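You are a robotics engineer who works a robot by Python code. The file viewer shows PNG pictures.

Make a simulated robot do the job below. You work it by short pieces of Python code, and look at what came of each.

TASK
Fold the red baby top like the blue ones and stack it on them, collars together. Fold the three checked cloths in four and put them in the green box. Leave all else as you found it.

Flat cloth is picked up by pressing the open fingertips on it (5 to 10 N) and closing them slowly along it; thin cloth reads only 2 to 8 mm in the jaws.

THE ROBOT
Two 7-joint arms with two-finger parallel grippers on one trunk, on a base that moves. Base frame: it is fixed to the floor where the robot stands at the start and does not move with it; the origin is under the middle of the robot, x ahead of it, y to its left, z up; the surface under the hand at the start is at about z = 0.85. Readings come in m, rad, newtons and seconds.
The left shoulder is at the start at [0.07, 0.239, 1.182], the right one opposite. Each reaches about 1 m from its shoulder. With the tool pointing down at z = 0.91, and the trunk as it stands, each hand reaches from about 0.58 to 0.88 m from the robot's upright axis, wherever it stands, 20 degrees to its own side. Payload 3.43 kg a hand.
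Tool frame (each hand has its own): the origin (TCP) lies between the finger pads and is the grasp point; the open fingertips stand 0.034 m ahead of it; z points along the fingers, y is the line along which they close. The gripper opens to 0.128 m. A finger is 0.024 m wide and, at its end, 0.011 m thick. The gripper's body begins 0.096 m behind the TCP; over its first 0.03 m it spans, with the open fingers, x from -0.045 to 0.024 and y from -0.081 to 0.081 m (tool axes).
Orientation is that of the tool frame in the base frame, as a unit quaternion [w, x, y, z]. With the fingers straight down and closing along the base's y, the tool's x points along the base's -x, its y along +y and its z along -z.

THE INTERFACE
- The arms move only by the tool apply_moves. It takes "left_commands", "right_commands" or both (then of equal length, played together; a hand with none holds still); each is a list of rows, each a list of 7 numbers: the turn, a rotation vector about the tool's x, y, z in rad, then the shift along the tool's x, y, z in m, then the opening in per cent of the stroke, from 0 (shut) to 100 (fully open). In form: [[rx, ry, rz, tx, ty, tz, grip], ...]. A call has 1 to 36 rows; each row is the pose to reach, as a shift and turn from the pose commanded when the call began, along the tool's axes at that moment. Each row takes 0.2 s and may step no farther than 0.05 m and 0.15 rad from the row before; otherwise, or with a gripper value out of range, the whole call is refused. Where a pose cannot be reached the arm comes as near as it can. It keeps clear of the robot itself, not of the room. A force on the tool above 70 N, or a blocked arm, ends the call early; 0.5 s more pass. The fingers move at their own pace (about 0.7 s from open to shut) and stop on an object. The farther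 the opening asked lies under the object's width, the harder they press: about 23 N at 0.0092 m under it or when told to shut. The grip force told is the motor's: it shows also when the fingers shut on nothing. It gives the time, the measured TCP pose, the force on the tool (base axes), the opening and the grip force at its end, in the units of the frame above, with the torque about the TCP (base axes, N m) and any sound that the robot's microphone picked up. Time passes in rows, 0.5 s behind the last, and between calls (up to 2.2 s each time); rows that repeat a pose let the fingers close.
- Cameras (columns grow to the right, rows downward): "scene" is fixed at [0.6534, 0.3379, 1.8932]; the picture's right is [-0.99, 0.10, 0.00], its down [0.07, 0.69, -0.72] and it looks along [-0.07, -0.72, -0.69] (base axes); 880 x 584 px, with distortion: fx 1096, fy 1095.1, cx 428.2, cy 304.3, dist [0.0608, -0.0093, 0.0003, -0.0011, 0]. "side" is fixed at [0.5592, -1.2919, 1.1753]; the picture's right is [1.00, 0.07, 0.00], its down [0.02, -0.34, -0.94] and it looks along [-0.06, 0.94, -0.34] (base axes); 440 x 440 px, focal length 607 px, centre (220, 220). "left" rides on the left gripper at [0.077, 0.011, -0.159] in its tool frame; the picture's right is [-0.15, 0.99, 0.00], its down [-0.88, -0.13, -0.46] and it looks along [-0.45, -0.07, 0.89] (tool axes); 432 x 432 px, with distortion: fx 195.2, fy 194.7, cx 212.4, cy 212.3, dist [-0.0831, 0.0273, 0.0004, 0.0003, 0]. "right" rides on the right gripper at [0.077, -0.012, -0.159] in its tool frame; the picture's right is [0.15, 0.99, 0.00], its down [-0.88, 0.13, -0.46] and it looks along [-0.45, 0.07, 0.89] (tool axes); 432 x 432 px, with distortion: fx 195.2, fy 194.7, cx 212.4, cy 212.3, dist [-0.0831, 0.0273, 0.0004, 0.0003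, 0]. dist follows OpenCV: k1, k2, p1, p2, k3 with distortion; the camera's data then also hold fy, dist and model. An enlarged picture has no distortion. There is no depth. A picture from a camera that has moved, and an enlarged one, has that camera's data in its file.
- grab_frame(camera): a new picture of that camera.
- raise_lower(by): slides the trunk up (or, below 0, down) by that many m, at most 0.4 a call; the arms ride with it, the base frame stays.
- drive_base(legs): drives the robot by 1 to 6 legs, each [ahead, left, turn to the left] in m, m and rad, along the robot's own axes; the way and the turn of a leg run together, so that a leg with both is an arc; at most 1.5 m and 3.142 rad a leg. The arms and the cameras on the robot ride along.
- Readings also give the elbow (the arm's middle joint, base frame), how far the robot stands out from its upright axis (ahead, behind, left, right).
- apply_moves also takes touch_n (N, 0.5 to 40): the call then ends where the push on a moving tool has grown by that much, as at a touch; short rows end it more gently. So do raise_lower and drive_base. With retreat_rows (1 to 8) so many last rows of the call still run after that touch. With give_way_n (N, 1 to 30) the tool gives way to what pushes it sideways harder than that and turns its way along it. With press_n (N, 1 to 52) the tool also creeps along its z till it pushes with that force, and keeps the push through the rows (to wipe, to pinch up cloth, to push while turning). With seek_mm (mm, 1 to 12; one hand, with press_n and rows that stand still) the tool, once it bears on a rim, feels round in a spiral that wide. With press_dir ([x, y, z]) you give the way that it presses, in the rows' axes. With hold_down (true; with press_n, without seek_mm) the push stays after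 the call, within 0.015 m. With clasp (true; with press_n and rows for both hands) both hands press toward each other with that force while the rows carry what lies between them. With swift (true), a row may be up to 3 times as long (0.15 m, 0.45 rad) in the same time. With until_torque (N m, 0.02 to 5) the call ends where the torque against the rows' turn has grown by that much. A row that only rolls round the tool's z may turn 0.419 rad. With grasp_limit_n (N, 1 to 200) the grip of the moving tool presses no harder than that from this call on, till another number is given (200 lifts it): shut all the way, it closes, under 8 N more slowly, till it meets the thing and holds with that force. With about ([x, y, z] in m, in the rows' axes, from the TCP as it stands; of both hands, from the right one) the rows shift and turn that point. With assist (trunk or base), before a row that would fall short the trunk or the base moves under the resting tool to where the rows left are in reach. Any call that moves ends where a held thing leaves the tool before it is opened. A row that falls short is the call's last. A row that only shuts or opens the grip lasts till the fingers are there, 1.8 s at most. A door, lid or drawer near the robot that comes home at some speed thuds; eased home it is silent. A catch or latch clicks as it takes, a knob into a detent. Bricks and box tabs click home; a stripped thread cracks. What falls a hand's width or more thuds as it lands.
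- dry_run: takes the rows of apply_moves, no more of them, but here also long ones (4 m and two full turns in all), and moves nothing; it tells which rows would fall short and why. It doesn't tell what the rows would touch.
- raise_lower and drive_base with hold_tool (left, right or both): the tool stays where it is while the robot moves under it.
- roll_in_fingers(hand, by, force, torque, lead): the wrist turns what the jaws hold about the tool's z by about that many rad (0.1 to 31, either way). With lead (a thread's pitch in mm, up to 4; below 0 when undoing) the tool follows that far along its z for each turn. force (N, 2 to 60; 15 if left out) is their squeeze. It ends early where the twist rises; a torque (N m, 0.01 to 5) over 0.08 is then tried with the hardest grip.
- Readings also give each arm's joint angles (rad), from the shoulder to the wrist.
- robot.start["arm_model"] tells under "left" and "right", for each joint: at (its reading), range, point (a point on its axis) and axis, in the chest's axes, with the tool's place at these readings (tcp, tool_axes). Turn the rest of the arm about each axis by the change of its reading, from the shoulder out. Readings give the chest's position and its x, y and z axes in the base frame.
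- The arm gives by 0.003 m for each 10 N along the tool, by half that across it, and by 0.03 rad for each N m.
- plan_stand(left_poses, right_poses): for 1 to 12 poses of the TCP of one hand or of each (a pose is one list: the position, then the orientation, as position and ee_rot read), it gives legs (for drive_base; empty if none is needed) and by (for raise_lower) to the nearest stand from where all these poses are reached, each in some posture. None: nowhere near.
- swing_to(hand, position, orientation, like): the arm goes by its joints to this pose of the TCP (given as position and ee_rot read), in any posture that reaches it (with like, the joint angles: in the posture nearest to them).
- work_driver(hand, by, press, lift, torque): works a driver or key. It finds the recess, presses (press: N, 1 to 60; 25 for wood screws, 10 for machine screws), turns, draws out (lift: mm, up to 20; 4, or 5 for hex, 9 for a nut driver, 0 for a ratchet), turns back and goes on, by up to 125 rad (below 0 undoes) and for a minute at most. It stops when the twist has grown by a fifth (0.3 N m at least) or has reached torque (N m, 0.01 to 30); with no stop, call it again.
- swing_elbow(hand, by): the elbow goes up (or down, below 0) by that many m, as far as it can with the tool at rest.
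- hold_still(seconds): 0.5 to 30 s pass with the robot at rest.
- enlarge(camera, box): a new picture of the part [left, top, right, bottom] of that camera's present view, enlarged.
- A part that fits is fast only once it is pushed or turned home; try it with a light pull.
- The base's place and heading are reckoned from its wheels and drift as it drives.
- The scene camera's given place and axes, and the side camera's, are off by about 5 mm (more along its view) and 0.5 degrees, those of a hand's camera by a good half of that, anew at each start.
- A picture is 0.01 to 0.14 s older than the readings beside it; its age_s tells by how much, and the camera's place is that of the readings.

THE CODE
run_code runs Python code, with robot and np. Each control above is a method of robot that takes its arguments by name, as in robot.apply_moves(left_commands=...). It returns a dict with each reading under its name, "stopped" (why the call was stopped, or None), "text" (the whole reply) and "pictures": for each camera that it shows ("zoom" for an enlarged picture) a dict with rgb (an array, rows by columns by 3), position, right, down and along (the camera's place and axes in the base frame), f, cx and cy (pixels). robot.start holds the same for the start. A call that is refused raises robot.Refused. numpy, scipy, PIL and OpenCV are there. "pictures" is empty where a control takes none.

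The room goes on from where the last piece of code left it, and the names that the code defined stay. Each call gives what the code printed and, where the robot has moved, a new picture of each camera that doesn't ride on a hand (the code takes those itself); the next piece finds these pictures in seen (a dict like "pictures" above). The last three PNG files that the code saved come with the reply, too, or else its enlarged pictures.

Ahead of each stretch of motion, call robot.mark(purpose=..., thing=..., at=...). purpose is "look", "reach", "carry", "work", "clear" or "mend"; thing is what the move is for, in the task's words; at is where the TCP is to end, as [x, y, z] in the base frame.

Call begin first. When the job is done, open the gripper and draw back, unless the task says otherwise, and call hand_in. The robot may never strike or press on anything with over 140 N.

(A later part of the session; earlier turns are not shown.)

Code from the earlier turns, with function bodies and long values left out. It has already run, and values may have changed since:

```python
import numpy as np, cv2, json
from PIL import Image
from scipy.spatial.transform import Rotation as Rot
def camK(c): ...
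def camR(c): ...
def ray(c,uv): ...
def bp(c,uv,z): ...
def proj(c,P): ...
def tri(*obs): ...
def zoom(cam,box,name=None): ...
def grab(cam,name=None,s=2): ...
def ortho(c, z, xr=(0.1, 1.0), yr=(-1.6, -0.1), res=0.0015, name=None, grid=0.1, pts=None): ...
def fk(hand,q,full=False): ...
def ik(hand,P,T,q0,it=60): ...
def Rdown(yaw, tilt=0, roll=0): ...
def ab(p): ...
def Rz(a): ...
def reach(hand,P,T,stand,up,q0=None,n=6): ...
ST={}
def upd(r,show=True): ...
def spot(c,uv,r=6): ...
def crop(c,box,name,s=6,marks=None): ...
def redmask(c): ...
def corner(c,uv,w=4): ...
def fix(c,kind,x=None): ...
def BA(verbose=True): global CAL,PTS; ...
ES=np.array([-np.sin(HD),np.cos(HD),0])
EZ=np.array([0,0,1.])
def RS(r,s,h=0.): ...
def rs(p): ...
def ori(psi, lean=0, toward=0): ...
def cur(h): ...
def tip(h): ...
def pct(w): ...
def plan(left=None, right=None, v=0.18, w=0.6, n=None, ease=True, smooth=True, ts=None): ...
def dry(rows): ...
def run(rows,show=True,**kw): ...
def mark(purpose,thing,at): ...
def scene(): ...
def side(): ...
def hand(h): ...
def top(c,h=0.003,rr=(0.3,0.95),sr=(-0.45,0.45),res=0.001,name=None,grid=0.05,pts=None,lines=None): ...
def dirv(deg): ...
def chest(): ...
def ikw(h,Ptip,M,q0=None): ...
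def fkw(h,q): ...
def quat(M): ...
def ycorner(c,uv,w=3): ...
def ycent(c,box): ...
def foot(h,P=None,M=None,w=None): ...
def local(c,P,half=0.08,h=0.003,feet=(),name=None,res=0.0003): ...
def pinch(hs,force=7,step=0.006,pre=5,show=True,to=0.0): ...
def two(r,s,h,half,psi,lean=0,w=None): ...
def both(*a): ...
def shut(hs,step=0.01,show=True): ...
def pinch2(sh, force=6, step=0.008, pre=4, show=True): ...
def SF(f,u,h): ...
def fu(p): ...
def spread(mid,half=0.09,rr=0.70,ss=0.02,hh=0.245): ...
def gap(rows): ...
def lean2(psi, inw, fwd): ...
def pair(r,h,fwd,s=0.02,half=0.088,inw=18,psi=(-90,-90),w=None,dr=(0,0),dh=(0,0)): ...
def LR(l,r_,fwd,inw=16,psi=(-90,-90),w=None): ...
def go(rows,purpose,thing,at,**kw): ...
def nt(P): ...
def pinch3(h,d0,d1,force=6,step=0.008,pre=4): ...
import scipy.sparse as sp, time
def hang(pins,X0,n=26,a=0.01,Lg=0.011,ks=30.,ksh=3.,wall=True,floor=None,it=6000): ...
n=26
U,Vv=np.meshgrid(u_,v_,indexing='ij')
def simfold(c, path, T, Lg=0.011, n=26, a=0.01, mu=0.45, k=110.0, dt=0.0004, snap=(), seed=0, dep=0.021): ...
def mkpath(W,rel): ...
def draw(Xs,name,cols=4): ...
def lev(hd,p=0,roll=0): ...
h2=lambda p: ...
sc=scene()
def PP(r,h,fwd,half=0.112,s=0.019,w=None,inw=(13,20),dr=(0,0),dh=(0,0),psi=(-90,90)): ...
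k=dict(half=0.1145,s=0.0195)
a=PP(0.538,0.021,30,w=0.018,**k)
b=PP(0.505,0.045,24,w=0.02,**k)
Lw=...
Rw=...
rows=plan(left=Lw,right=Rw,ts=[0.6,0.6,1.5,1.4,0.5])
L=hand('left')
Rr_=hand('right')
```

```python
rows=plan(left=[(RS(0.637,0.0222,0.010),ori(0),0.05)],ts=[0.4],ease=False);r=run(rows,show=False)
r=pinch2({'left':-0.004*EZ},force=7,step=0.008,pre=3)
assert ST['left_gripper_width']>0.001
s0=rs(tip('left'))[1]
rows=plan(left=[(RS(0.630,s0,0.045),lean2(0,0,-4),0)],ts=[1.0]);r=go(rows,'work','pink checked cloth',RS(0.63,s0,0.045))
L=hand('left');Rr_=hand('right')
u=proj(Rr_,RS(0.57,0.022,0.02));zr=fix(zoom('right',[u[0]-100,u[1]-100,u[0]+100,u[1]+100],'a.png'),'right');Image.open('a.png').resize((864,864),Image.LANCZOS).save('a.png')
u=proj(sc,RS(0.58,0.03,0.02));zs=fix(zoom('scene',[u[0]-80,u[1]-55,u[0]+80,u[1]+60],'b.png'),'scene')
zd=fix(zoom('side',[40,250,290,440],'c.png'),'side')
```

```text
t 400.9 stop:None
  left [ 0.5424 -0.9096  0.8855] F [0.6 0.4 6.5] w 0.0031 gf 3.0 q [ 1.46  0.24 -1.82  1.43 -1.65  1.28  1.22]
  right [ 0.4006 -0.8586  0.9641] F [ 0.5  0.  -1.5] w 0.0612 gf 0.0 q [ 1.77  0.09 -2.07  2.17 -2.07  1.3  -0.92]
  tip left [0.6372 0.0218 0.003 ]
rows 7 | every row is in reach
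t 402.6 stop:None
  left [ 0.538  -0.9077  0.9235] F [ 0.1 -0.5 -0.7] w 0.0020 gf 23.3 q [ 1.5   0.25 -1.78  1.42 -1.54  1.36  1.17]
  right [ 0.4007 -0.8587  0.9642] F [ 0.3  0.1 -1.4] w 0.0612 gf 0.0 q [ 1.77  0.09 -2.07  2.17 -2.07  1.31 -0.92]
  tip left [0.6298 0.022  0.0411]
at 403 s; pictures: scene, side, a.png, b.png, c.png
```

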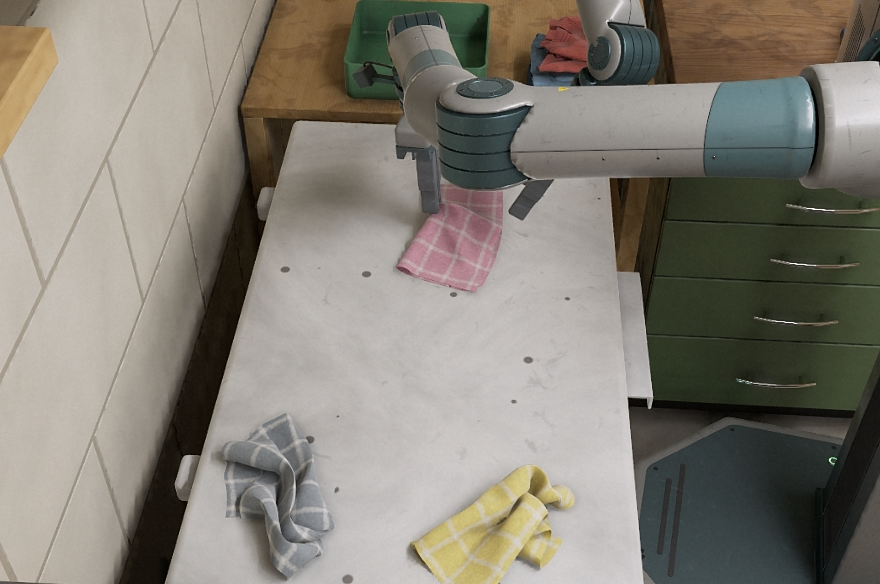

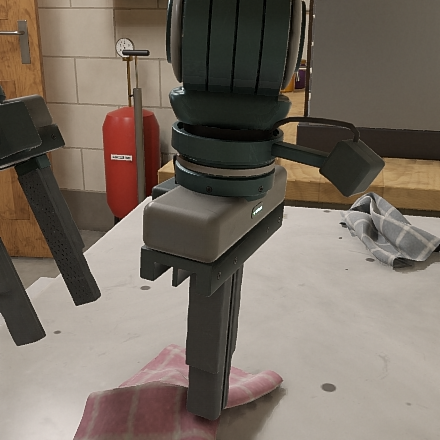

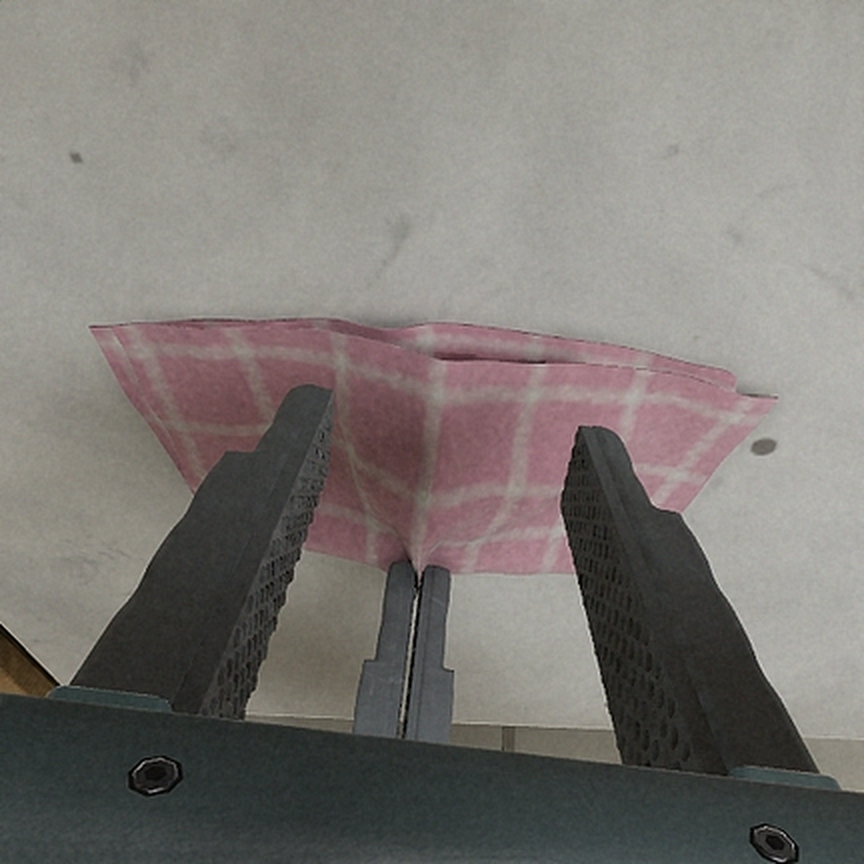

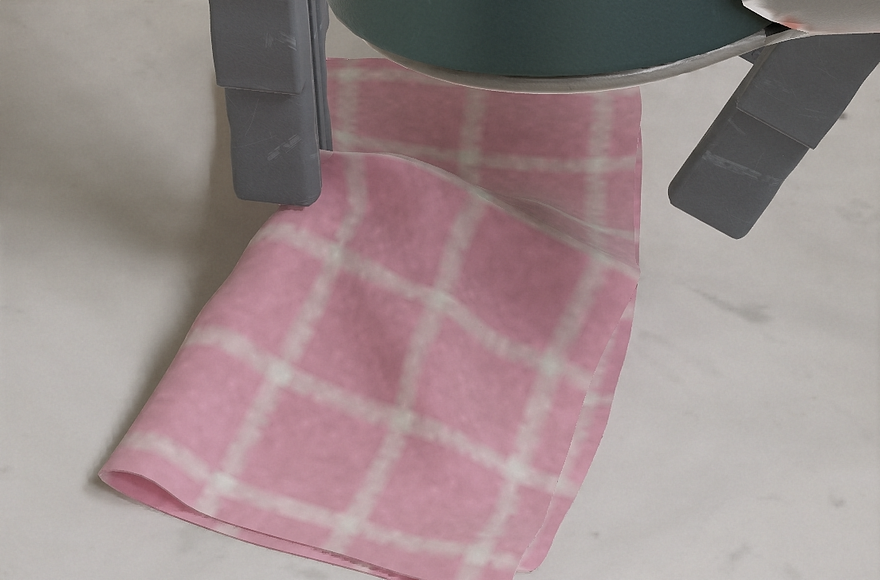

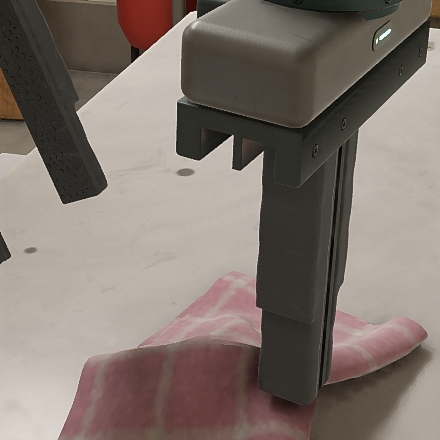

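```python
def simgen(X0,pinf,T,Lg=0.011,mu=0.45,k=110.,dt=4e-4,snap=(),n0=(0,0,1),a=0.01,ext=None):
    idx=np.arange(n*n).reshape(n,n);E=[];L0=[];K=[]
    for di,dj,kk in((1,0,k),(0,1,k),(1,1,k/6),(1,-1,k/6)):
        for i in range(n-di):
            for j in range(max(0,-dj),n-max(0,dj)): E.append((idx[i,j],idx[i+di,j+dj]));L0.append(a*np.hypot(di,dj));K.append(kk)
    E=np.array(E);L0=np.array(L0);K=np.array(K)
    D=sp.csr_matrix((np.r_[np.ones(len(E)),-np.ones(len(E))],(np.r_[np.arange(len(E)),np.arange(len(E))],np.r_[E[:,0],E[:,1]])),shape=(len(E),n*n));DT=D.T.tocsr()
    d1=sp.diags([-1,1],[0,1],shape=(n-1,n));d2=sp.diags([1,-2,1],[0,1,2],shape=(n-2,n));I=sp.eye(n)
    Q=((sp.kron(d2,I).T@sp.kron(d2,I)+sp.kron(I,d2).T@sp.kron(I,d2)+2*sp.kron(d1,d1).T@sp.kron(d1,d1))*9.81*Lg**3/a**2).tocsr()
    m=a*a;X=X0.reshape(-1,3).copy();V=np.zeros_like(X);out=[];snap=list(snap)
    for s in range(int(T/dt)):
        t=s*dt
        d=D@X;l=np.sqrt((d*d).sum(1));F=-(DT@((K*(l-L0)/l)[:,None]*d))-Q@X;F[:,2]-=m*9.81
        if s%10==0:
            G=X.reshape(n,n,3);Mid=(G[13:]+G[12::-1]);N=np.cross(np.gradient(Mid,axis=1),np.gradient(Mid,axis=0));N/=np.linalg.norm(N,axis=2,keepdims=True)+1e-12
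            if s==0: sgn=np.sign(N[5,5]@np.array(n0))
            N*=sgn;pins,PP_=pinf(t,X)
        G=X.reshape(n,n,3);dd=G[13:]-G[12::-1];gp=(dd*N).sum(2);pen=np.where(np.linalg.norm(dd,axis=2)<0.025,np.clip(0.0015-gp,0,0.004),0)*4
        Fg=F.reshape(n,n,3);Fg[13:]+=pen[...,None]*N;Fg[12::-1]-=pen[...,None]*N
        V=(V+dt*F/m)*(1-6*dt)
        z=X[:,2]+dt*V[:,2];ct=z<0
        if ct.any():
            j=-z[ct]/dt;V[ct,2]+=j;vt=np.linalg.norm(V[ct,:2],axis=1);V[ct,:2]*=np.maximum(0,1-mu*j/(vt+1e-9))[:,None]
        if len(pins): V[pins]=(PP_-X[pins])/0.008
        X=X+dt*V
        if snap and t>=snap[0]: out.append(X.reshape(n,n,3).copy());snap.pop(0)
    return out+[X.reshape(n,n,3)]
X0=np.stack([-np.abs(U),Vv-0.125,np.where(U>0,0.002+0.006*np.exp(-np.abs(U)/0.02),0)],-1)
pin=((np.abs(U)<0.02)&(np.abs(Vv-0.125)<0.026)).ravel().nonzero()[0];uu=U.ravel()[pin];vv=Vv.ravel()[pin]-0.125
def pf(t,X):
    f=min(1,t/0.8);th=f*np.radians(86);H=np.interp(t,[0.9,1.6,2.0,2.7,3.1,3.8],[0,0.038,0.038,0.066,0.066,0.09])
    P=np.c_[-np.abs(uu)-0.25*H,vv*np.cos(th)+np.sign(vv)*0.001*(uu>0)*f,(0.025-np.abs(vv))*np.sin(th)+0.0015*(uu>0)+H]
    return pin,P
o=simgen(X0,pf,4.2,snap=(1.95,3.05))
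im=np.full((330,1500,3),255,np.uint8)
for k_,X in enumerate(o):
    for i,col in((12-6,(200,0,0)),(13+6,(0,0,200)),(0,(250,150,0)),(25,(0,180,250))):
        cv2.polylines(im,[np.c_[170+500*k_+X[i,:,1]*1300,140-X[i,:,2]*1300].astype(np.int32)],False,col,1)
    cv2.polylines(im,[np.c_[400+500*k_+X[:,12,0]*1500,310-X[:,12,2]*1500].astype(np.int32)],False,(0,0,0),1)
    print('mid bottom',X[6,12].round(3),'mid top',X[19,12].round(3),'edge',X[0,12].round(3),X[25,12].round(3))
Image.fromarray(im).save('a.png')
for a_,b_ in(((437,359),(638,270)),((432,398),(598,255)),((426,492),(483,196)),((430,322),(633,300))):
    X,e=tri((zr,np.array(a_)/2),(zs,b_));print(rs(X),e)
```

```text
mid bottom [-0.067 -0.005  0.032] mid top [-0.067 -0.005  0.034] edge [-0.116 -0.005  0.   ] [-0.116 -0.005  0.001]
mid bottom [-0.059 -0.005  0.046] mid top [-0.061 -0.005  0.05 ] edge [-0.092 -0.005  0.   ] [-0.095 -0.005  0.   ]
mid bottom [-0.05  -0.005  0.066] mid top [-0.059 -0.005  0.068] edge [-0.051 -0.003  0.006] [-0.068 -0.003  0.008]
[0.5248 0.0179 0.0258] [0.0, 0.0]
[0.5371 0.0184 0.0301] [0.0009, 0.0009]
[0.5704 0.0204 0.0451] [0.0005, 0.0005]
[0.5254 0.0134 0.0091] [0.0016, 0.0016]
at 403 s; pictures: a.png
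```

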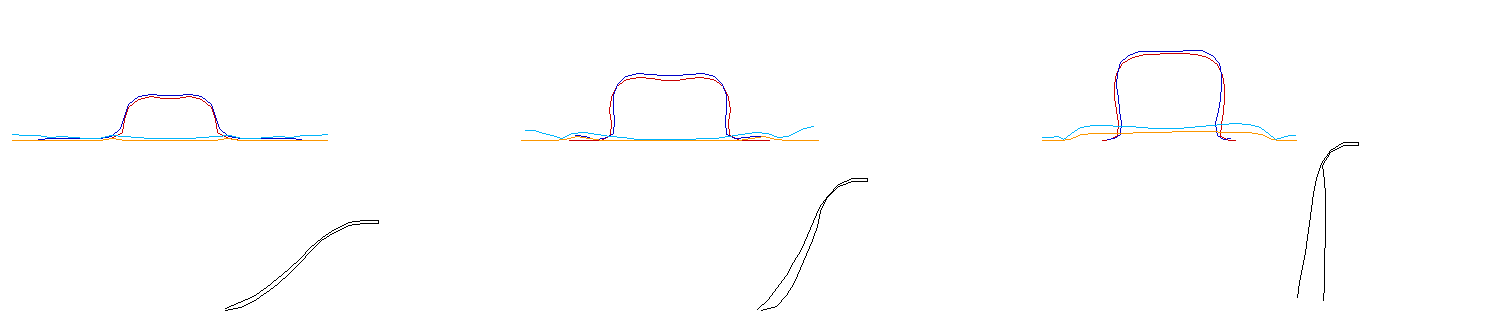

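```python
MR=lean2(180,0,32);zz=MR[:,2];Pt=RS(0.602,0.0205,0.013)
rows=plan(right=[(Pt-0.06*zz,MR,0.072),(Pt,MR,0.072)],left=[(RS(0.631,s0,0.045),lean2(0,0,-8),0)],ts=[0.8,0.9]);r=go(rows,'reach','pink checked cloth',Pt)
Rr_=hand('right')
u=proj(Rr_,RS(0.57,0.022,0.02));zr=fix(zoom('right',[u[0]-110,u[1]-110,u[0]+110,u[1]+110],'a.png'),'right');Image.open('a.png').resize((864,864),Image.LANCZOS).save('a.png')
u=proj(sc,RS(0.58,0.03,0.02));zs=fix(zoom('scene',[u[0]-80,u[1]-55,u[0]+80,u[1]+60],'b.png'),'scene')
```

```text
rows 10 | every row is in reach
t 405.0 stop:None
  left [ 0.5411 -0.9092  0.9278] F [-0.5 -0.7 -0.9] w 0.0020 gf 23.0 q [ 1.49  0.23 -1.76  1.34 -1.48  1.41  1.1 ]
  right [ 0.4926 -0.8934  0.8908] F [ 1.   0.3 -1.7] w 0.0702 gf 0.1 q [ 1.64  0.09 -2.2   1.91 -2.32  1.2  -1.  ]
  tip left [0.6309 0.0216 0.0456]
  tip right [0.6028 0.0206 0.0135]
at 405 s; pictures: scene, side, a.png, b.png
```

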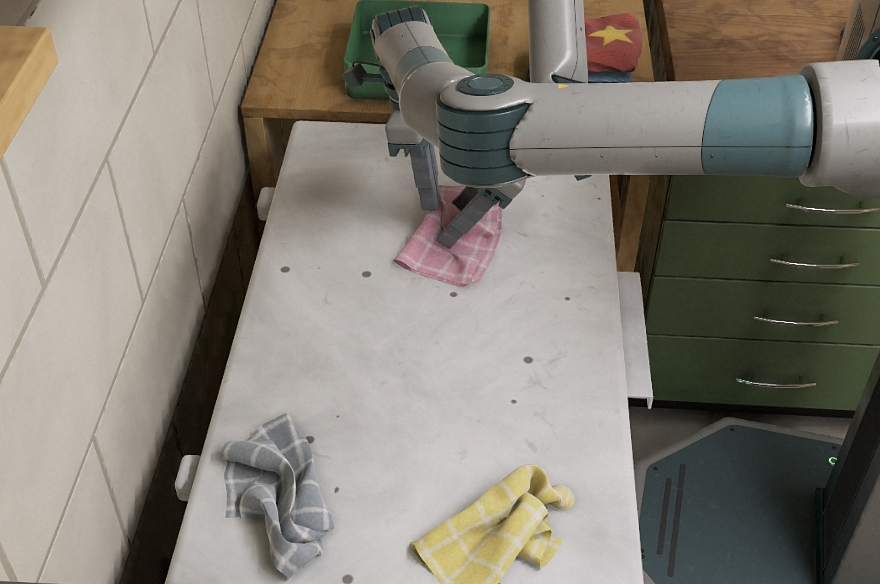

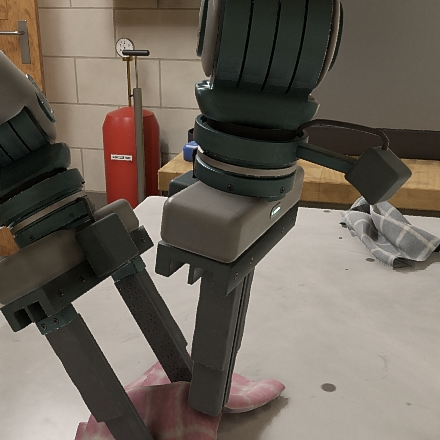

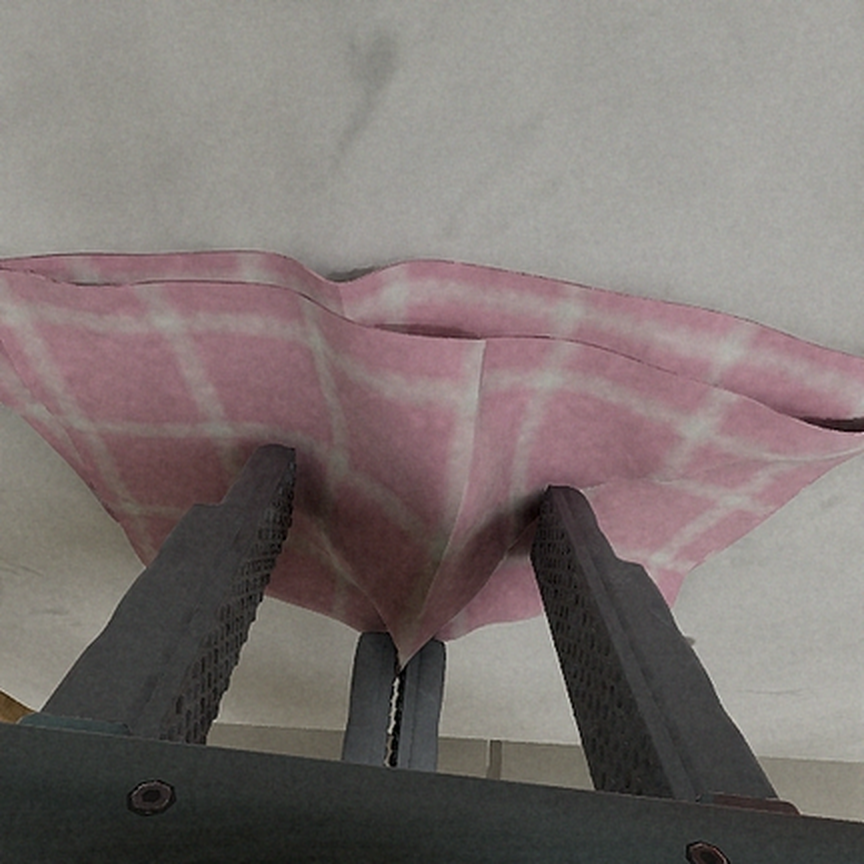

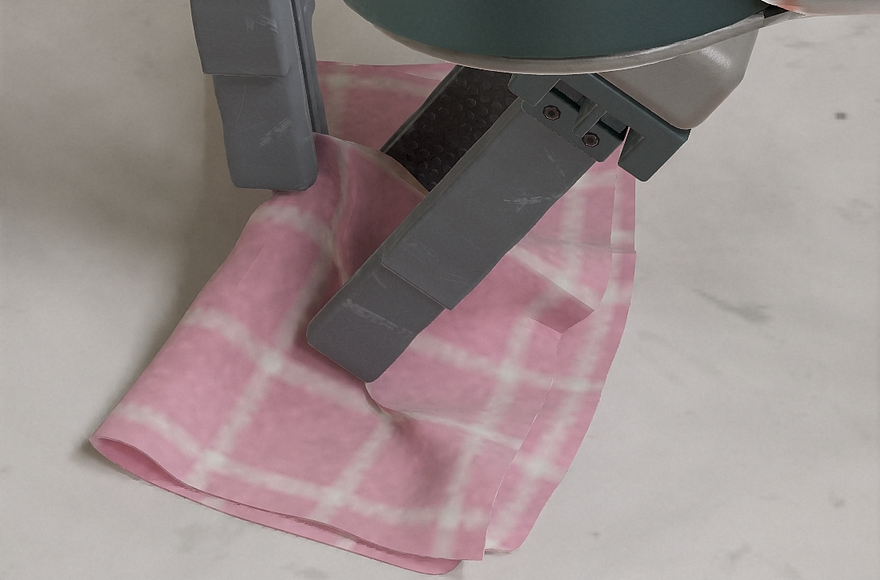

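```python
t=tip('right')
rows=plan(right=[(t+0.0005*EZ,None,0.05),(t+0.002*EZ,None,0.02),(t+0.003*EZ,None,0.0),(t+0.003*EZ,None,0.0)],ts=[0.4,0.5,0.4,0.3],ease=False);mark('work','pink checked cloth',t);r=run(rows)
u=proj(sc,RS(0.58,0.03,0.02));zs=fix(zoom('scene',[u[0]-80,u[1]-55,u[0]+80,u[1]+60],'b.png'),'scene')
Rr_=hand('right')
u=proj(Rr_,RS(0.57,0.022,0.02));zr=fix(zoom('right',[u[0]-110,u[1]-110,u[0]+110,u[1]+110],'a.png'),'right');Image.open('a.png').resize((864,864),Image.LANCZOS).save('a.png')
```

```text
t 408.5 stop:None
  left [ 0.5411 -0.9092  0.9279] F [ 0.2 -0.6 -1. ] w 0.0020 gf 23.0 q [ 1.49  0.23 -1.76  1.34 -1.48  1.41  1.1 ]
  right [ 0.4918 -0.8936  0.893 ] F [ 0.4  0.3 -1.1] w 0.0027 gf 23.5 q [ 1.64  0.09 -2.2   1.92 -2.32  1.21 -1.  ]
  tip right [0.6022 0.0201 0.0158]
at 409 s; pictures: scene, side, b.png, a.png
```

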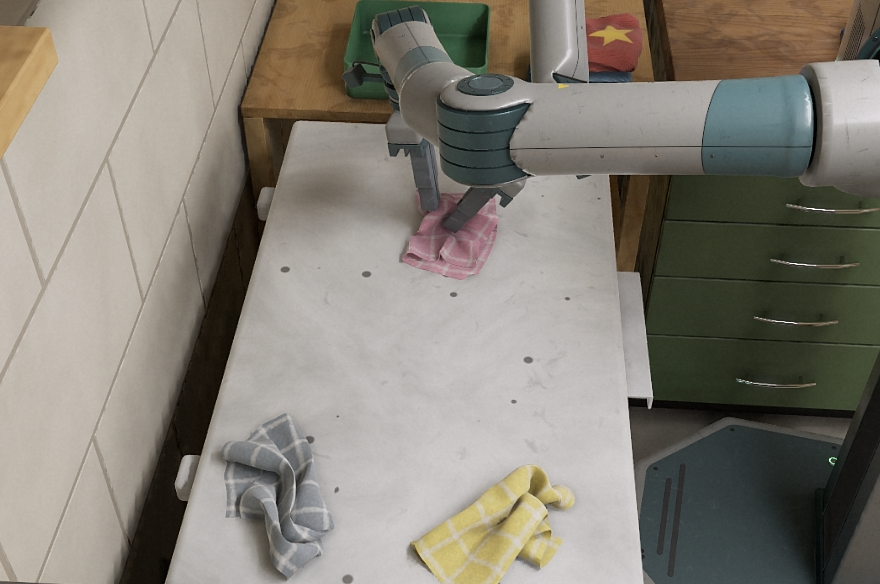

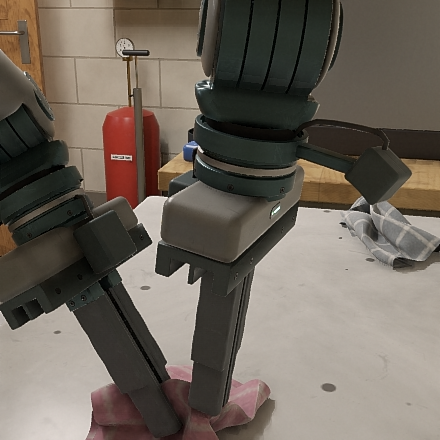

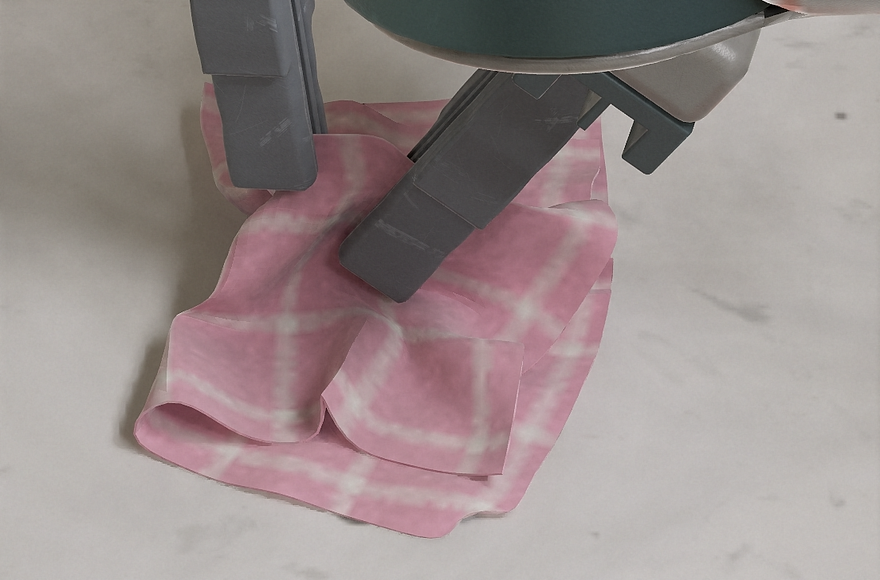

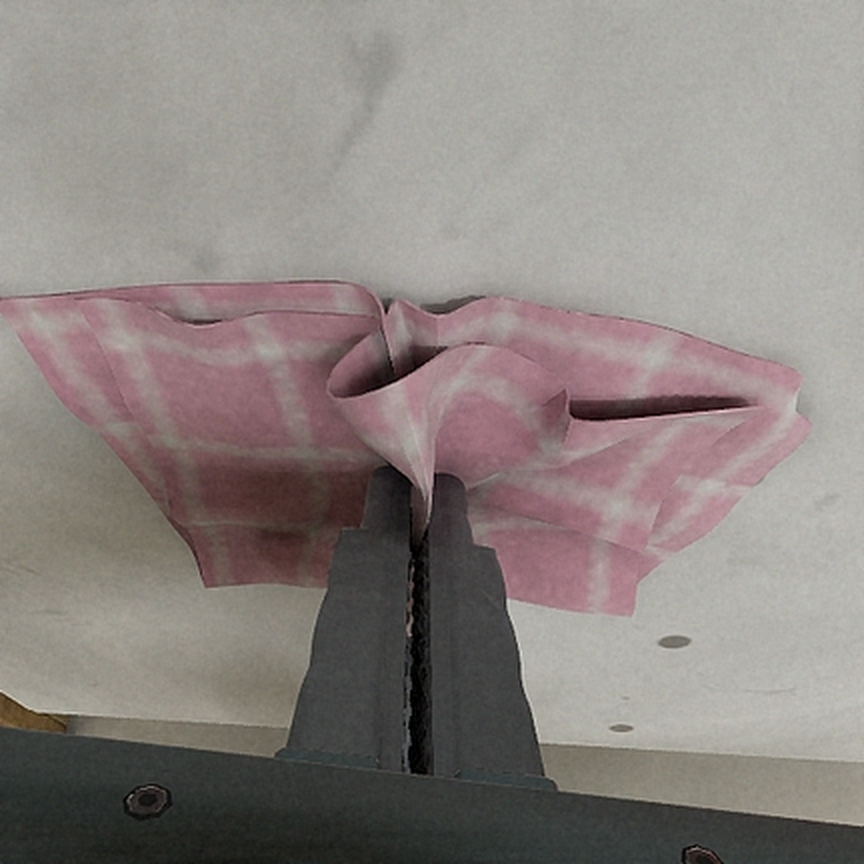

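```python
t=tip('right')
Lw=[(RS(0.636,s0,0.05),lean2(0,0,-8),0.018),(RS(0.665,0.06,0.10),lean2(5,-4,-4),0.02),(RS(0.62,0.26,0.15),ori(20),0.03),(RS(0.47,0.52,0.13),ori(40),0.04)]
Rw=[(t,None,0),(RS(0.60,0.018,0.04),lean2(180,0,28),0),(RS(0.62,-0.02,0.12),lean2(180,0,12),0),(RS(0.68,-0.12,0.17),lean2(184,0,2),0)]
rows=plan(left=Lw,right=Rw,ts=[0.5,0.6,1.1,1.5]);r=go(rows,'carry','pink checked cloth',RS(0.76,-0.385,0.02))
Rr_=hand('right');sc=scene()
u=proj(Rr_,tip('right'));zr=fix(zoom('right',[u[0]-70,u[1]-90,u[0]+70,u[1]+50],'a.png'),'right')
u=proj(sc,RS(0.68,-0.12,0.14));zs=fix(zoom('scene',[u[0]-80,max(0,u[1]-60),u[0]+80,u[1]+60],'b.png'),'scene')
```

```text
rows 20 | every row is in reach
t 413.9 stop:None
  left [ 0.5522 -0.3846  1.0143] F [ 0.6 -1.1 -0.4] w 0.0386 gf 0.0 q [ 1.7   1.43 -1.79  1.96 -1.59  1.48  1.22]
  right [ 0.5361 -1.0571  1.053 ] F [-0.8  0.4 -0.3] w 0.0027 gf 22.8 q [ 1.85  0.39 -2.    1.49 -1.32  1.27 -2.2 ]
  tip left [0.4722 0.5203 0.1318]
  tip right [ 0.6812 -0.1197  0.1705]
at 414 s; pictures: scene, side, a.png, b.png
```

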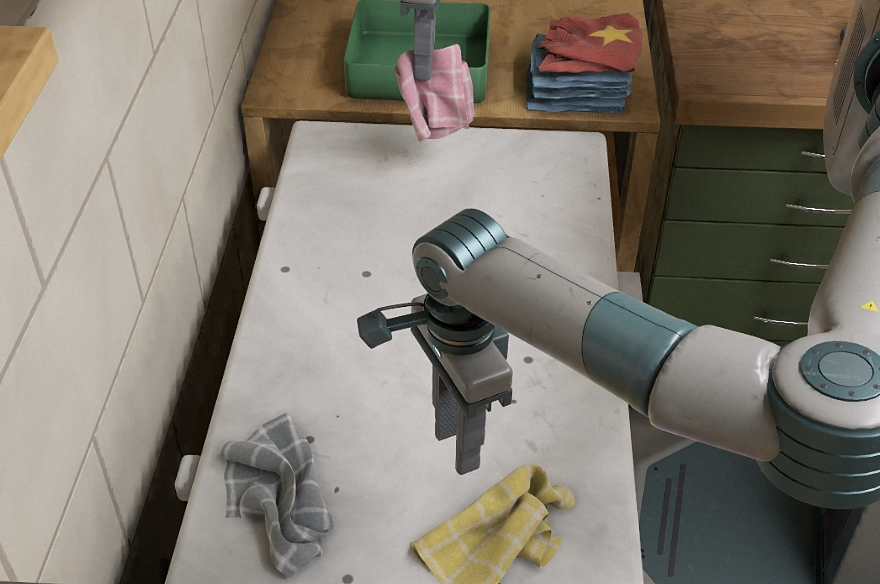

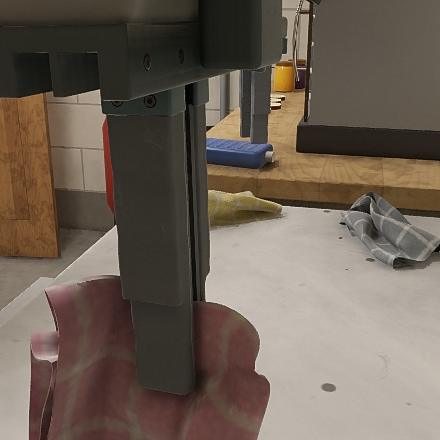

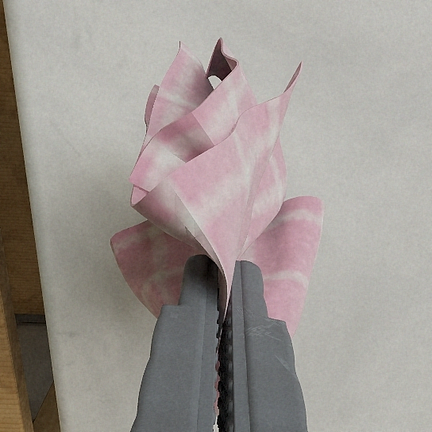

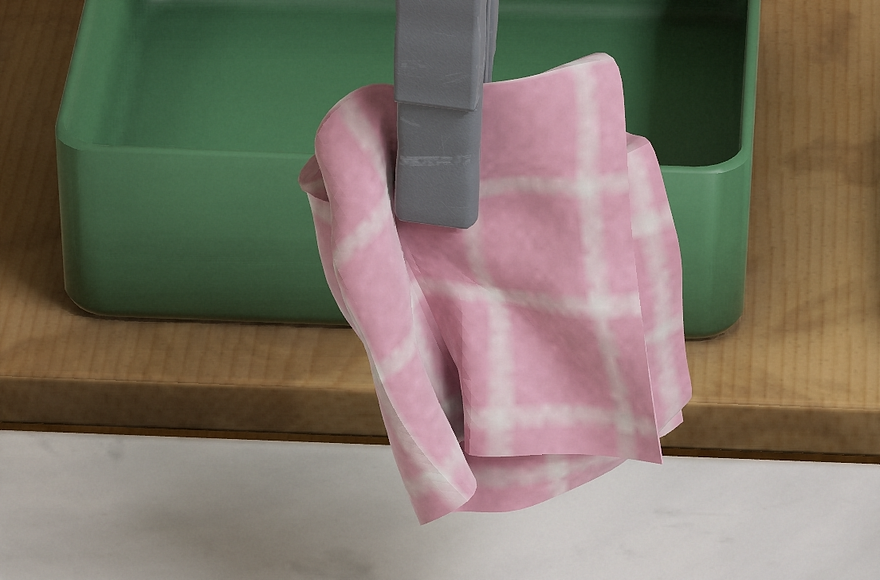

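```python
zr=fix(zoom('right',[160,110,270,230],'a.png'),'right');im=Image.open('a.png');im.resize((im.width*2,im.height*2),Image.LANCZOS).save('a.png')
zd=fix(zoom('side',[0,220,300,440],'c.png'),'side');im=Image.open('c.png');im.resize((im.width*2,im.height*2),Image.LANCZOS).save('c.png')
for uv in [(420,523),(475,490),(467,455),(662,463),(690,400),(680,425),(500,512),(320,130),(300,182),(610,55),(640,135)]:
    out=[]
    for s_ in(-0.16,-0.14,-0.12,-0.10,-0.08):
        rr=ray(zs,uv)[0];p=np.array(zs['position']);t_=(s_-rs(p)[1])/(rr@ES);P=p+t_*rr;out.append((rs(P)[[0,2]].round(3).tolist(),(proj(zr,P)*2).round().astype(int).tolist()))
    print(uv,out)
```

```text
(420, 523) [([0.699, 0.023], [243, 413]), ([0.694, 0.037], [321, 425]), ([0.688, 0.052], [406, 439]), ([0.682, 0.067], [499, 455]), ([0.677, 0.081], [600, 471])]
(475, 490) [([0.68, 0.039], [247, 355]), ([0.675, 0.054], [331, 367]), ([0.67, 0.068], [423, 380]), ([0.665, 0.082], [524, 394]), ([0.659, 0.097], [634, 410])]
(467, 455) [([0.683, 0.052], [238, 380]), ([0.678, 0.067], [325, 393]), ([0.672, 0.081], [420, 408]), ([0.667, 0.095], [524, 424]), ([0.662, 0.109], [638, 441])]
(662, 463) [([0.618, 0.061], [285, 71]), ([0.614, 0.075], [386, 76]), ([0.609, 0.089], [497, 81]), ([0.605, 0.103], [620, 87]), ([0.601, 0.117], [758, 93])]
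(690, 400) [([0.61, 0.086], [279, 27]), ([0.605, 0.1], [391, 31]), ([0.601, 0.114], [515, 35]), ([0.597, 0.128], [654, 39]), ([0.593, 0.141], [811, 44])]
(680, 425) [([0.613, 0.076], [282, 43]), ([0.608, 0.09], [389, 47]), ([0.604, 0.104], [508, 52]), ([0.6, 0.118], [641, 57]), ([0.595, 0.132], [789, 62])]
(500, 512) [([0.672, 0.032], [257, 312]), ([0.667, 0.047], [341, 323]), ([0.662, 0.061], [432, 334]), ([0.656, 0.076], [532, 347]), ([0.651, 0.09], [642, 362])]
(320, 130) [([0.731, 0.165], [108, 821]), ([0.725, 0.178], [219, 856]), ([0.719, 0.191], [343, 896]), ([0.713, 0.203], [482, 940]), ([0.707, 0.216], [640, 990])]
(300, 182) [([0.738, 0.146], [126, 795]), ([0.731, 0.159], [229, 826]), ([0.725, 0.171], [342, 861]), ([0.719, 0.184], [469, 900]), ([0.713, 0.197], [611, 943])]
(610, 55) [([0.638, 0.206], [125, 335]), ([0.634, 0.218], [298, 359]), ([0.629, 0.23], [500, 388]), ([0.624, 0.242], [739, 422]), ([0.619, 0.254], [1025, 464])]
(640, 135) [([0.628, 0.18], [176, 209]), ([0.624, 0.192], [333, 224]), ([0.619, 0.204], [513, 242]), ([0.615, 0.217], [723, 262]), ([0.61, 0.229], [969, 286])]
at 414 s; pictures: a.png, c.png
```

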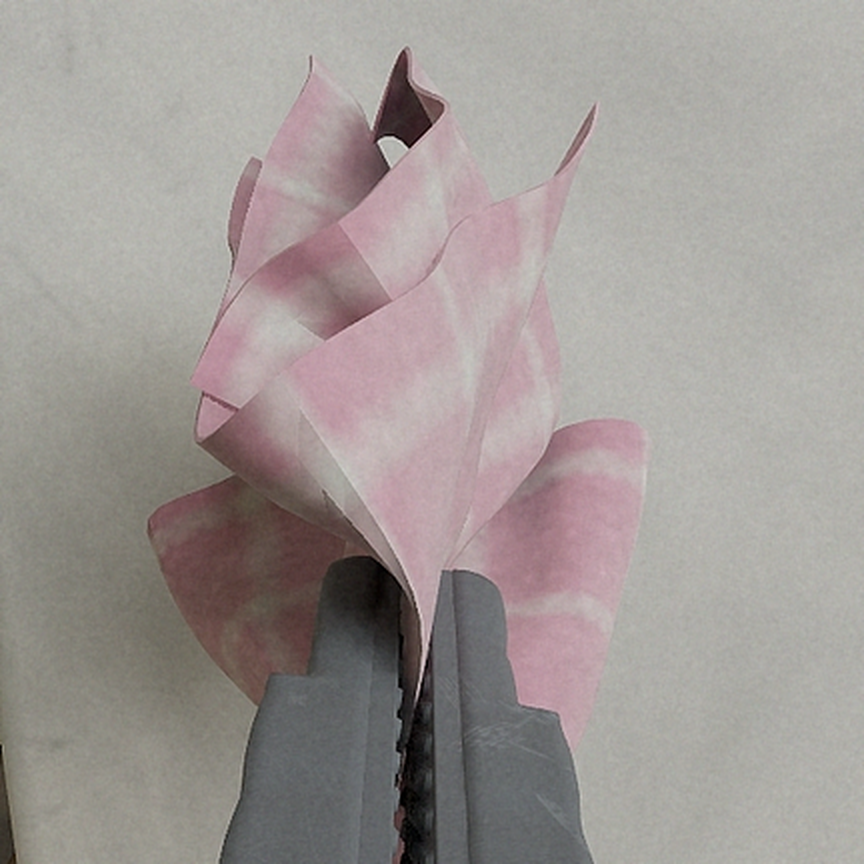

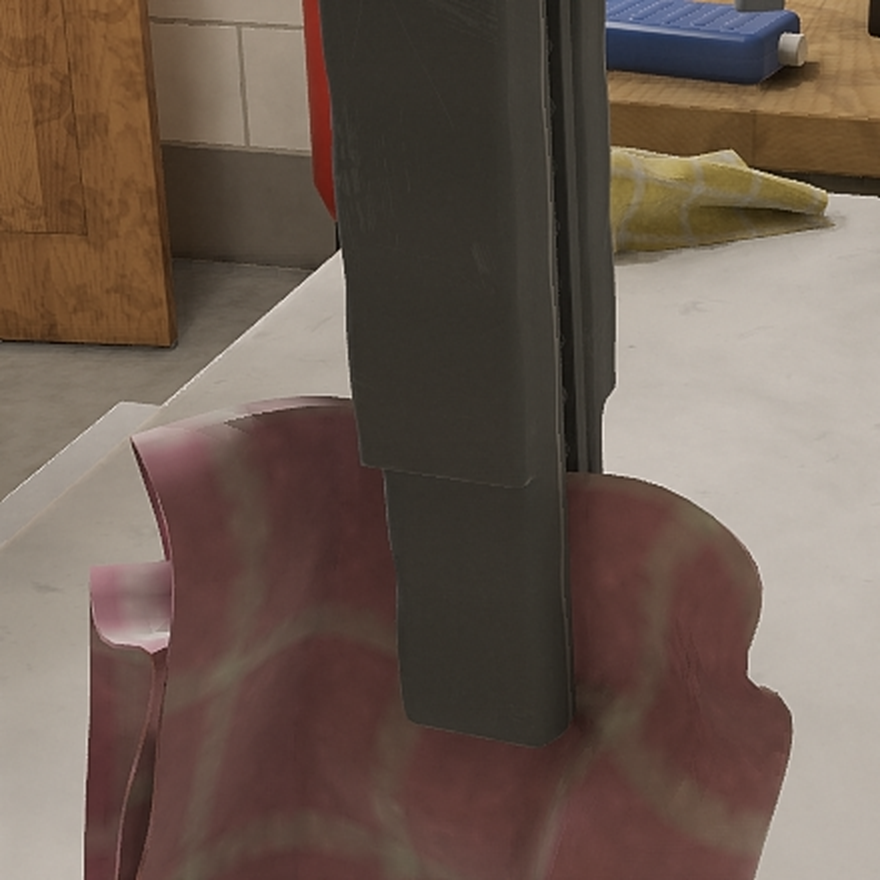

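```python
def simq(path,T,over=0.018,dep=0.05,c=0.066,Lg=0.0115,mu=0.45,k=110.,dt=4e-4,snap=(),a=0.01,seed=0):
    idx=np.arange(n*n).reshape(n,n);E=[];L0=[];K=[]
    for di,dj,kk in((1,0,k),(0,1,k),(1,1,k/6),(1,-1,k/6)):
        for i in range(n-di):
            for j in range(max(0,-dj),n-max(0,dj)): E.append((idx[i,j],idx[i+di,j+dj]));L0.append(a*np.hypot(di,dj));K.append(kk)
    E=np.array(E);L0=np.array(L0);K=np.array(K)
    D=sp.csr_matrix((np.r_[np.ones(len(E)),-np.ones(len(E))],(np.r_[np.arange(len(E)),np.arange(len(E))],np.r_[E[:,0],E[:,1]])),shape=(len(E),n*n));DT=D.T.tocsr()
    d1=sp.diags([-1,1],[0,1],shape=(n-1,n));d2=sp.diags([1,-2,1],[0,1,2],shape=(n-2,n));I=sp.eye(n)
    Q=((sp.kron(d2,I).T@sp.kron(d2,I)+sp.kron(I,d2).T@sp.kron(I,d2)+2*sp.kron(d1,d1).T@sp.kron(d1,d1))*9.81*Lg**3/a**2).tocsr()
    W=Vv-0.125;outer=U>0
    loc=np.stack([c-np.abs(U),np.sign(W)*np.where(outer,0.0045,0.002),dep-over-np.abs(W)],-1).reshape(-1,3)
    pins=((np.abs(np.abs(U)-c)<0.0125)&(np.abs(W)<np.where(outer,dep,dep-over))).ravel().nonzero()[0];po=outer.ravel()[pins]
    m=a*a;p,R,_=path(0);X=p+loc@R.T;V=np.random.default_rng(seed).normal(0,0.02,X.shape);out=[];snap=list(snap)
    for s in range(int(T/dt)):
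        t=s*dt
        d=D@X;l=np.sqrt((d*d).sum(1));F=-(DT@((K*(l-L0)/l)[:,None]*d))-Q@X;F[:,2]-=m*9.81
        G=X.reshape(n,n,3)
        if s%10==0:
            Mid=(G[13:]+G[12::-1]);N=np.cross(np.gradient(Mid,axis=1),np.gradient(Mid,axis=0));N/=np.linalg.norm(N,axis=2,keepdims=True)+1e-12
            M2=(G[:13,13:]+G[:13,12::-1]);N2=np.cross(np.gradient(M2,axis=1),np.gradient(M2,axis=0));N2/=np.linalg.norm(N2,axis=2,keepdims=True)+1e-12
            if s==0: sgn=np.sign(N[5,20]@R[:,1]);sg2=np.sign(N2[5,5]@R[:,1])
            N*=sgn;N2*=sg2;p,R,held=path(t);lp=loc[pins].copy();lp[po,2]+=over*min(1,t/0.4)
        Fg=F.reshape(n,n,3)
        dd=G[13:]-G[12::-1];pen=np.where(np.linalg.norm(dd,axis=2)<0.03,np.clip(0.0015-(dd*N).sum(2),0,0.004),0)*3;Fg[13:]+=pen[...,None]*N;Fg[12::-1]-=pen[...,None]*N
        dd=G[:13,13:]-G[:13,12::-1];pen=np.where(np.linalg.norm(dd,axis=2)<0.03,np.clip(0.0015-(dd*N2).sum(2),0,0.004),0)*3;Fg[:13,13:]+=pen[...,None]*N2;Fg[:13,12::-1]-=pen[...,None]*N2
        V=(V+dt*F/m)*(1-6*dt)
        z=X[:,2]+dt*V[:,2];ct=z<0
        if ct.any():
            j=-z[ct]/dt;V[ct,2]+=j;vt=np.linalg.norm(V[ct,:2],axis=1);V[ct,:2]*=np.maximum(0,1-mu*j/(vt+1e-9))[:,None]
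        if held: V[pins]=((p+lp@R.T)-X[pins])/0.008
        X=X+dt*V
        if snap and t>=snap[0]: out.append(X.reshape(n,n,3).copy());snap.pop(0)
    return out+[X.reshape(n,n,3)]
def score(X):
    P=X[...,:2].reshape(-1,2).astype(np.float32);rc=cv2.minAreaRect(P);C4=X[[0,-1,0,-1],[0,0,-1,-1],:2]
    return np.round(rc[1],3).tolist(),'corners',np.linalg.norm(C4[:,None]-C4[None],axis=2).max().round(3),'diag',np.linalg.norm(C4.mean(0)-X[12:14,12:14,:2].mean((0,1))).round(3),'h',X[...,2].max().round(3)
Xs=[]
for nm,W in dict(
 plain=[(0,0,-0.06,0.13,0,14),(1,0,-0.06,0.13,0,14),(1.5,0,-0.045,0.09,-10,14),(2.2,0,-0.01,0.05,-25,8),(2.9,0,0.025,0.02,-35,0)],
 dragu=[(0,0.04,-0.06,0.13,0,14),(1,0.04,-0.06,0.13,0,14),(1.5,0.03,-0.05,0.085,-10,14),(2.2,-0.015,-0.015,0.05,-25,8),(2.9,-0.02,0.025,0.02,-35,0)],
 lean=[(0,0,-0.04,0.13,0,14),(1,0,-0.04,0.12,-40,14),(1.5,0,-0.03,0.085,-40,14),(2.2,0,0.0,0.05,-40,8),(2.9,0,0.025,0.02,-35,0)]).items():
    o=simq(mkpath(W,3.1),4.0,snap=(0.95,2.2,3.05));Xs+=o;print(nm,score(o[-1]))
def draw(Xs,name,cols=4):
    rowsn=(len(Xs)+cols-1)//cols;im=np.full((360*rowsn,380*cols,3),255,np.uint8)
    for k,X in enumerate(Xs):
        o=np.array([380*(k%cols),360*(k//cols)])
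        for (ax,ay,ox,oy) in((0,2,90,180),(1,2,290,180),(0,1,150,265)):
            P=(np.stack([ox+X[...,ax]*1000,oy-X[...,ay]*1000],-1)+o).round().astype(np.int32)
            for i in (0,4,8,12,17,21,25): cv2.polylines(im,[np.ascontiguousarray(P[i])],False,(200,0,0) if i<13 else (0,0,200),1);cv2.polylines(im,[np.ascontiguousarray(P[:,i])],False,(0,130,0),1)
    Image.fromarray(im).save(name)
draw(Xs,'a.png')
```

```text
plain ([0.131, 0.124], 'corners', np.float64(0.093), 'diag', np.float64(0.142), 'h', np.float64(0.031))
dragu ([0.131, 0.137], 'corners', np.float64(0.117), 'diag', np.float64(0.12), 'h', np.float64(0.019))
lean ([0.139, 0.125], 'corners', np.float64(0.046), 'diag', np.float64(0.149), 'h', np.float64(0.015))
at 414 s; pictures: a.png
```

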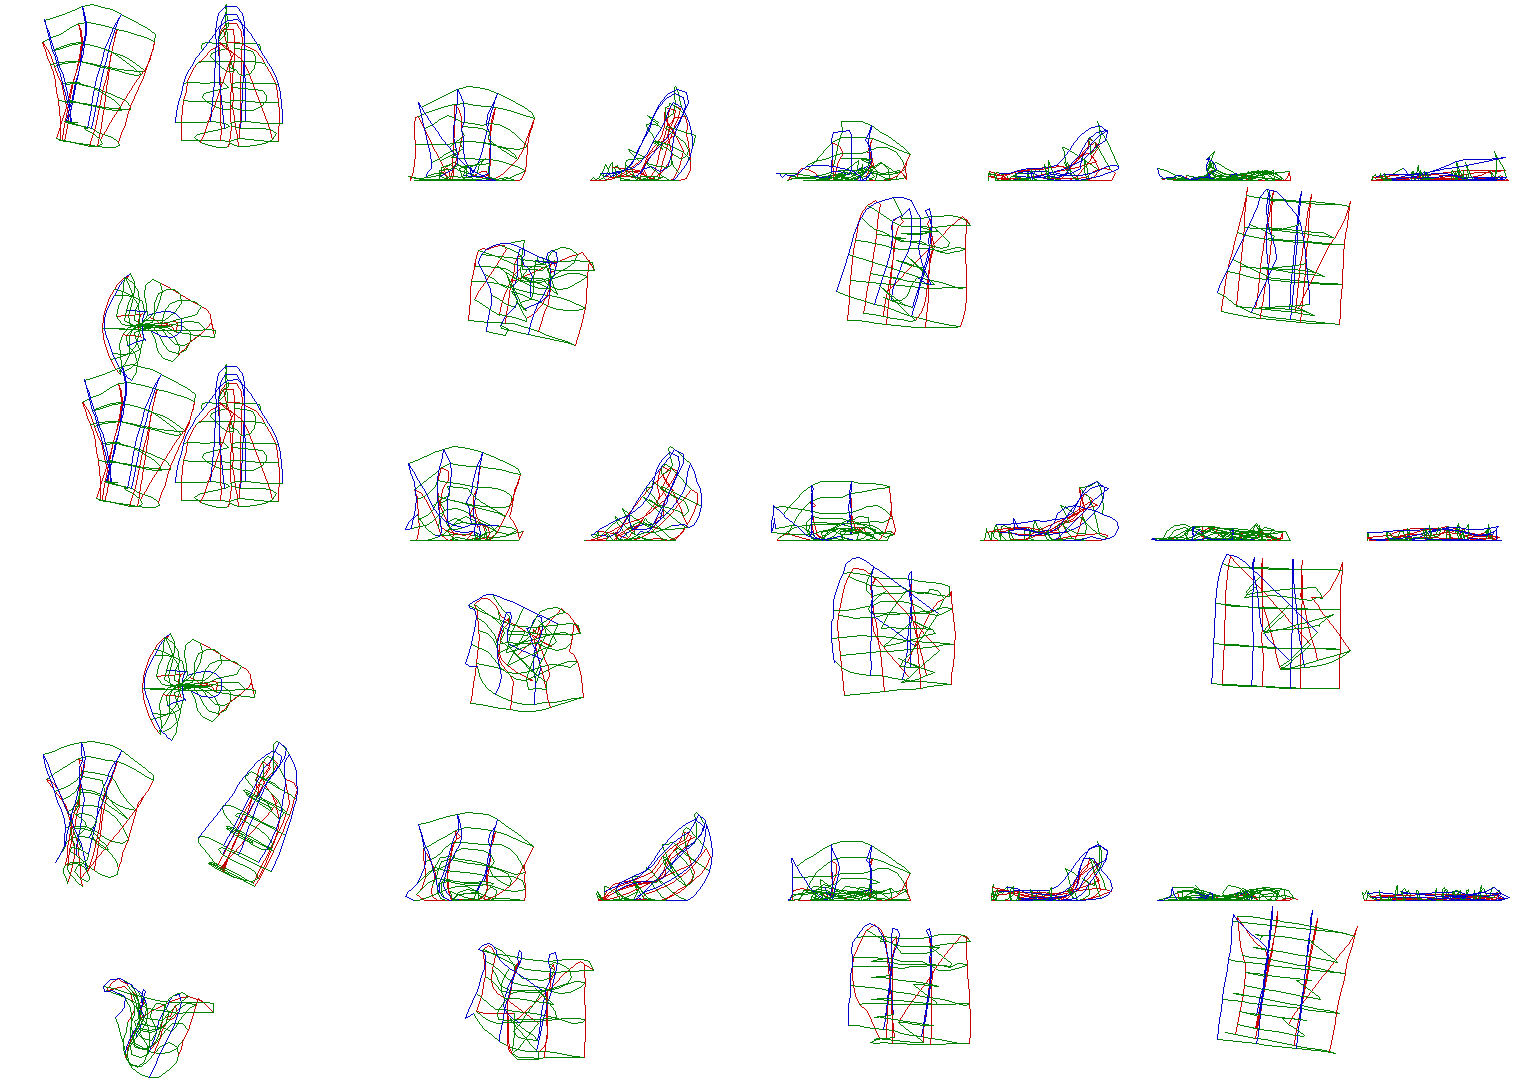

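```python
BH=10.5;BC=np.array([0.764,-0.4035])
def BX(u,v,h):
    a=np.radians(BH);return RS(BC[0]+u*np.cos(a)-v*np.sin(a),BC[1]+u*np.sin(a)+v*np.cos(a),h)
def bx(P):
    q=rs(P);a=np.radians(BH);d=q[:2]-BC;return np.array([d[0]*np.cos(a)+d[1]*np.sin(a),-d[0]*np.sin(a)+d[1]*np.cos(a),q[2]]).round(4)
def bori(psi,side,fwd):
    # first tilt within the cloth plane (fwd, toward +u), then lean about u (side>0: fingers toward +v)
    return Rot.from_rotvec(np.radians(side)*dirv(BH)).as_matrix()@ori(psi+BH,fwd,BH)
print((bori(180,-40,0)[:,2]@ES))
Rw=[(RS(0.72,-0.26,0.195),bori(178,-15,2),0),(BX(0,-0.025,0.175),bori(180,-38,3),0),(BX(0,-0.035,0.13),bori(180,-42,3),0)]
rows=plan(right=Rw,ts=[1.1,1.3,0.7])
rows2=plan(right=Rw+[(BX(0,0.025,0.02),bori(180,-35,10),0)],ts=[1.1,1.3,0.7,1.5]);d=dry(rows2)
r=go(rows,'carry','pink checked cloth',BX(0,0.025,0.02));print('elbow',rs(np.array(ST['right_elbow'])))
Rr_=hand('right');sc=scene()
u=proj(Rr_,tip('right'));zr=fix(zoom('right',[u[0]-110,u[1]-120,u[0]+90,u[1]+80],'a.png'),'right');im=Image.open('a.png');im.resize((im.width*2,im.height*2),Image.LANCZOS).save('a.png')
zs=fix(zoom('scene',[330,0,510,110],'b.png'),'scene')
```

```text
-0.6320240717455935
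rows 25 | every row is in reach
rows 17 | every row is in reach
t 418.1 stop:None
  left [ 0.5521 -0.3847  1.0143] F [-0.1 -1.3 -0.9] w 0.0386 gf 0.0 q [ 1.7   1.43 -1.79  1.95 -1.59  1.48  1.22]
  right [ 0.5159 -1.3647  1.0026] F [ 0.7 -1.   0.4] w 0.0027 gf 23.2 q [ 1.75  0.5  -2.22  1.27 -1.9   1.44 -2.49]
  tip right [ 0.7687 -0.4384  0.1288]
elbow [ 0.4564 -0.4216  0.4785]
at 418 s; pictures: scene, side, a.png, b.png
```

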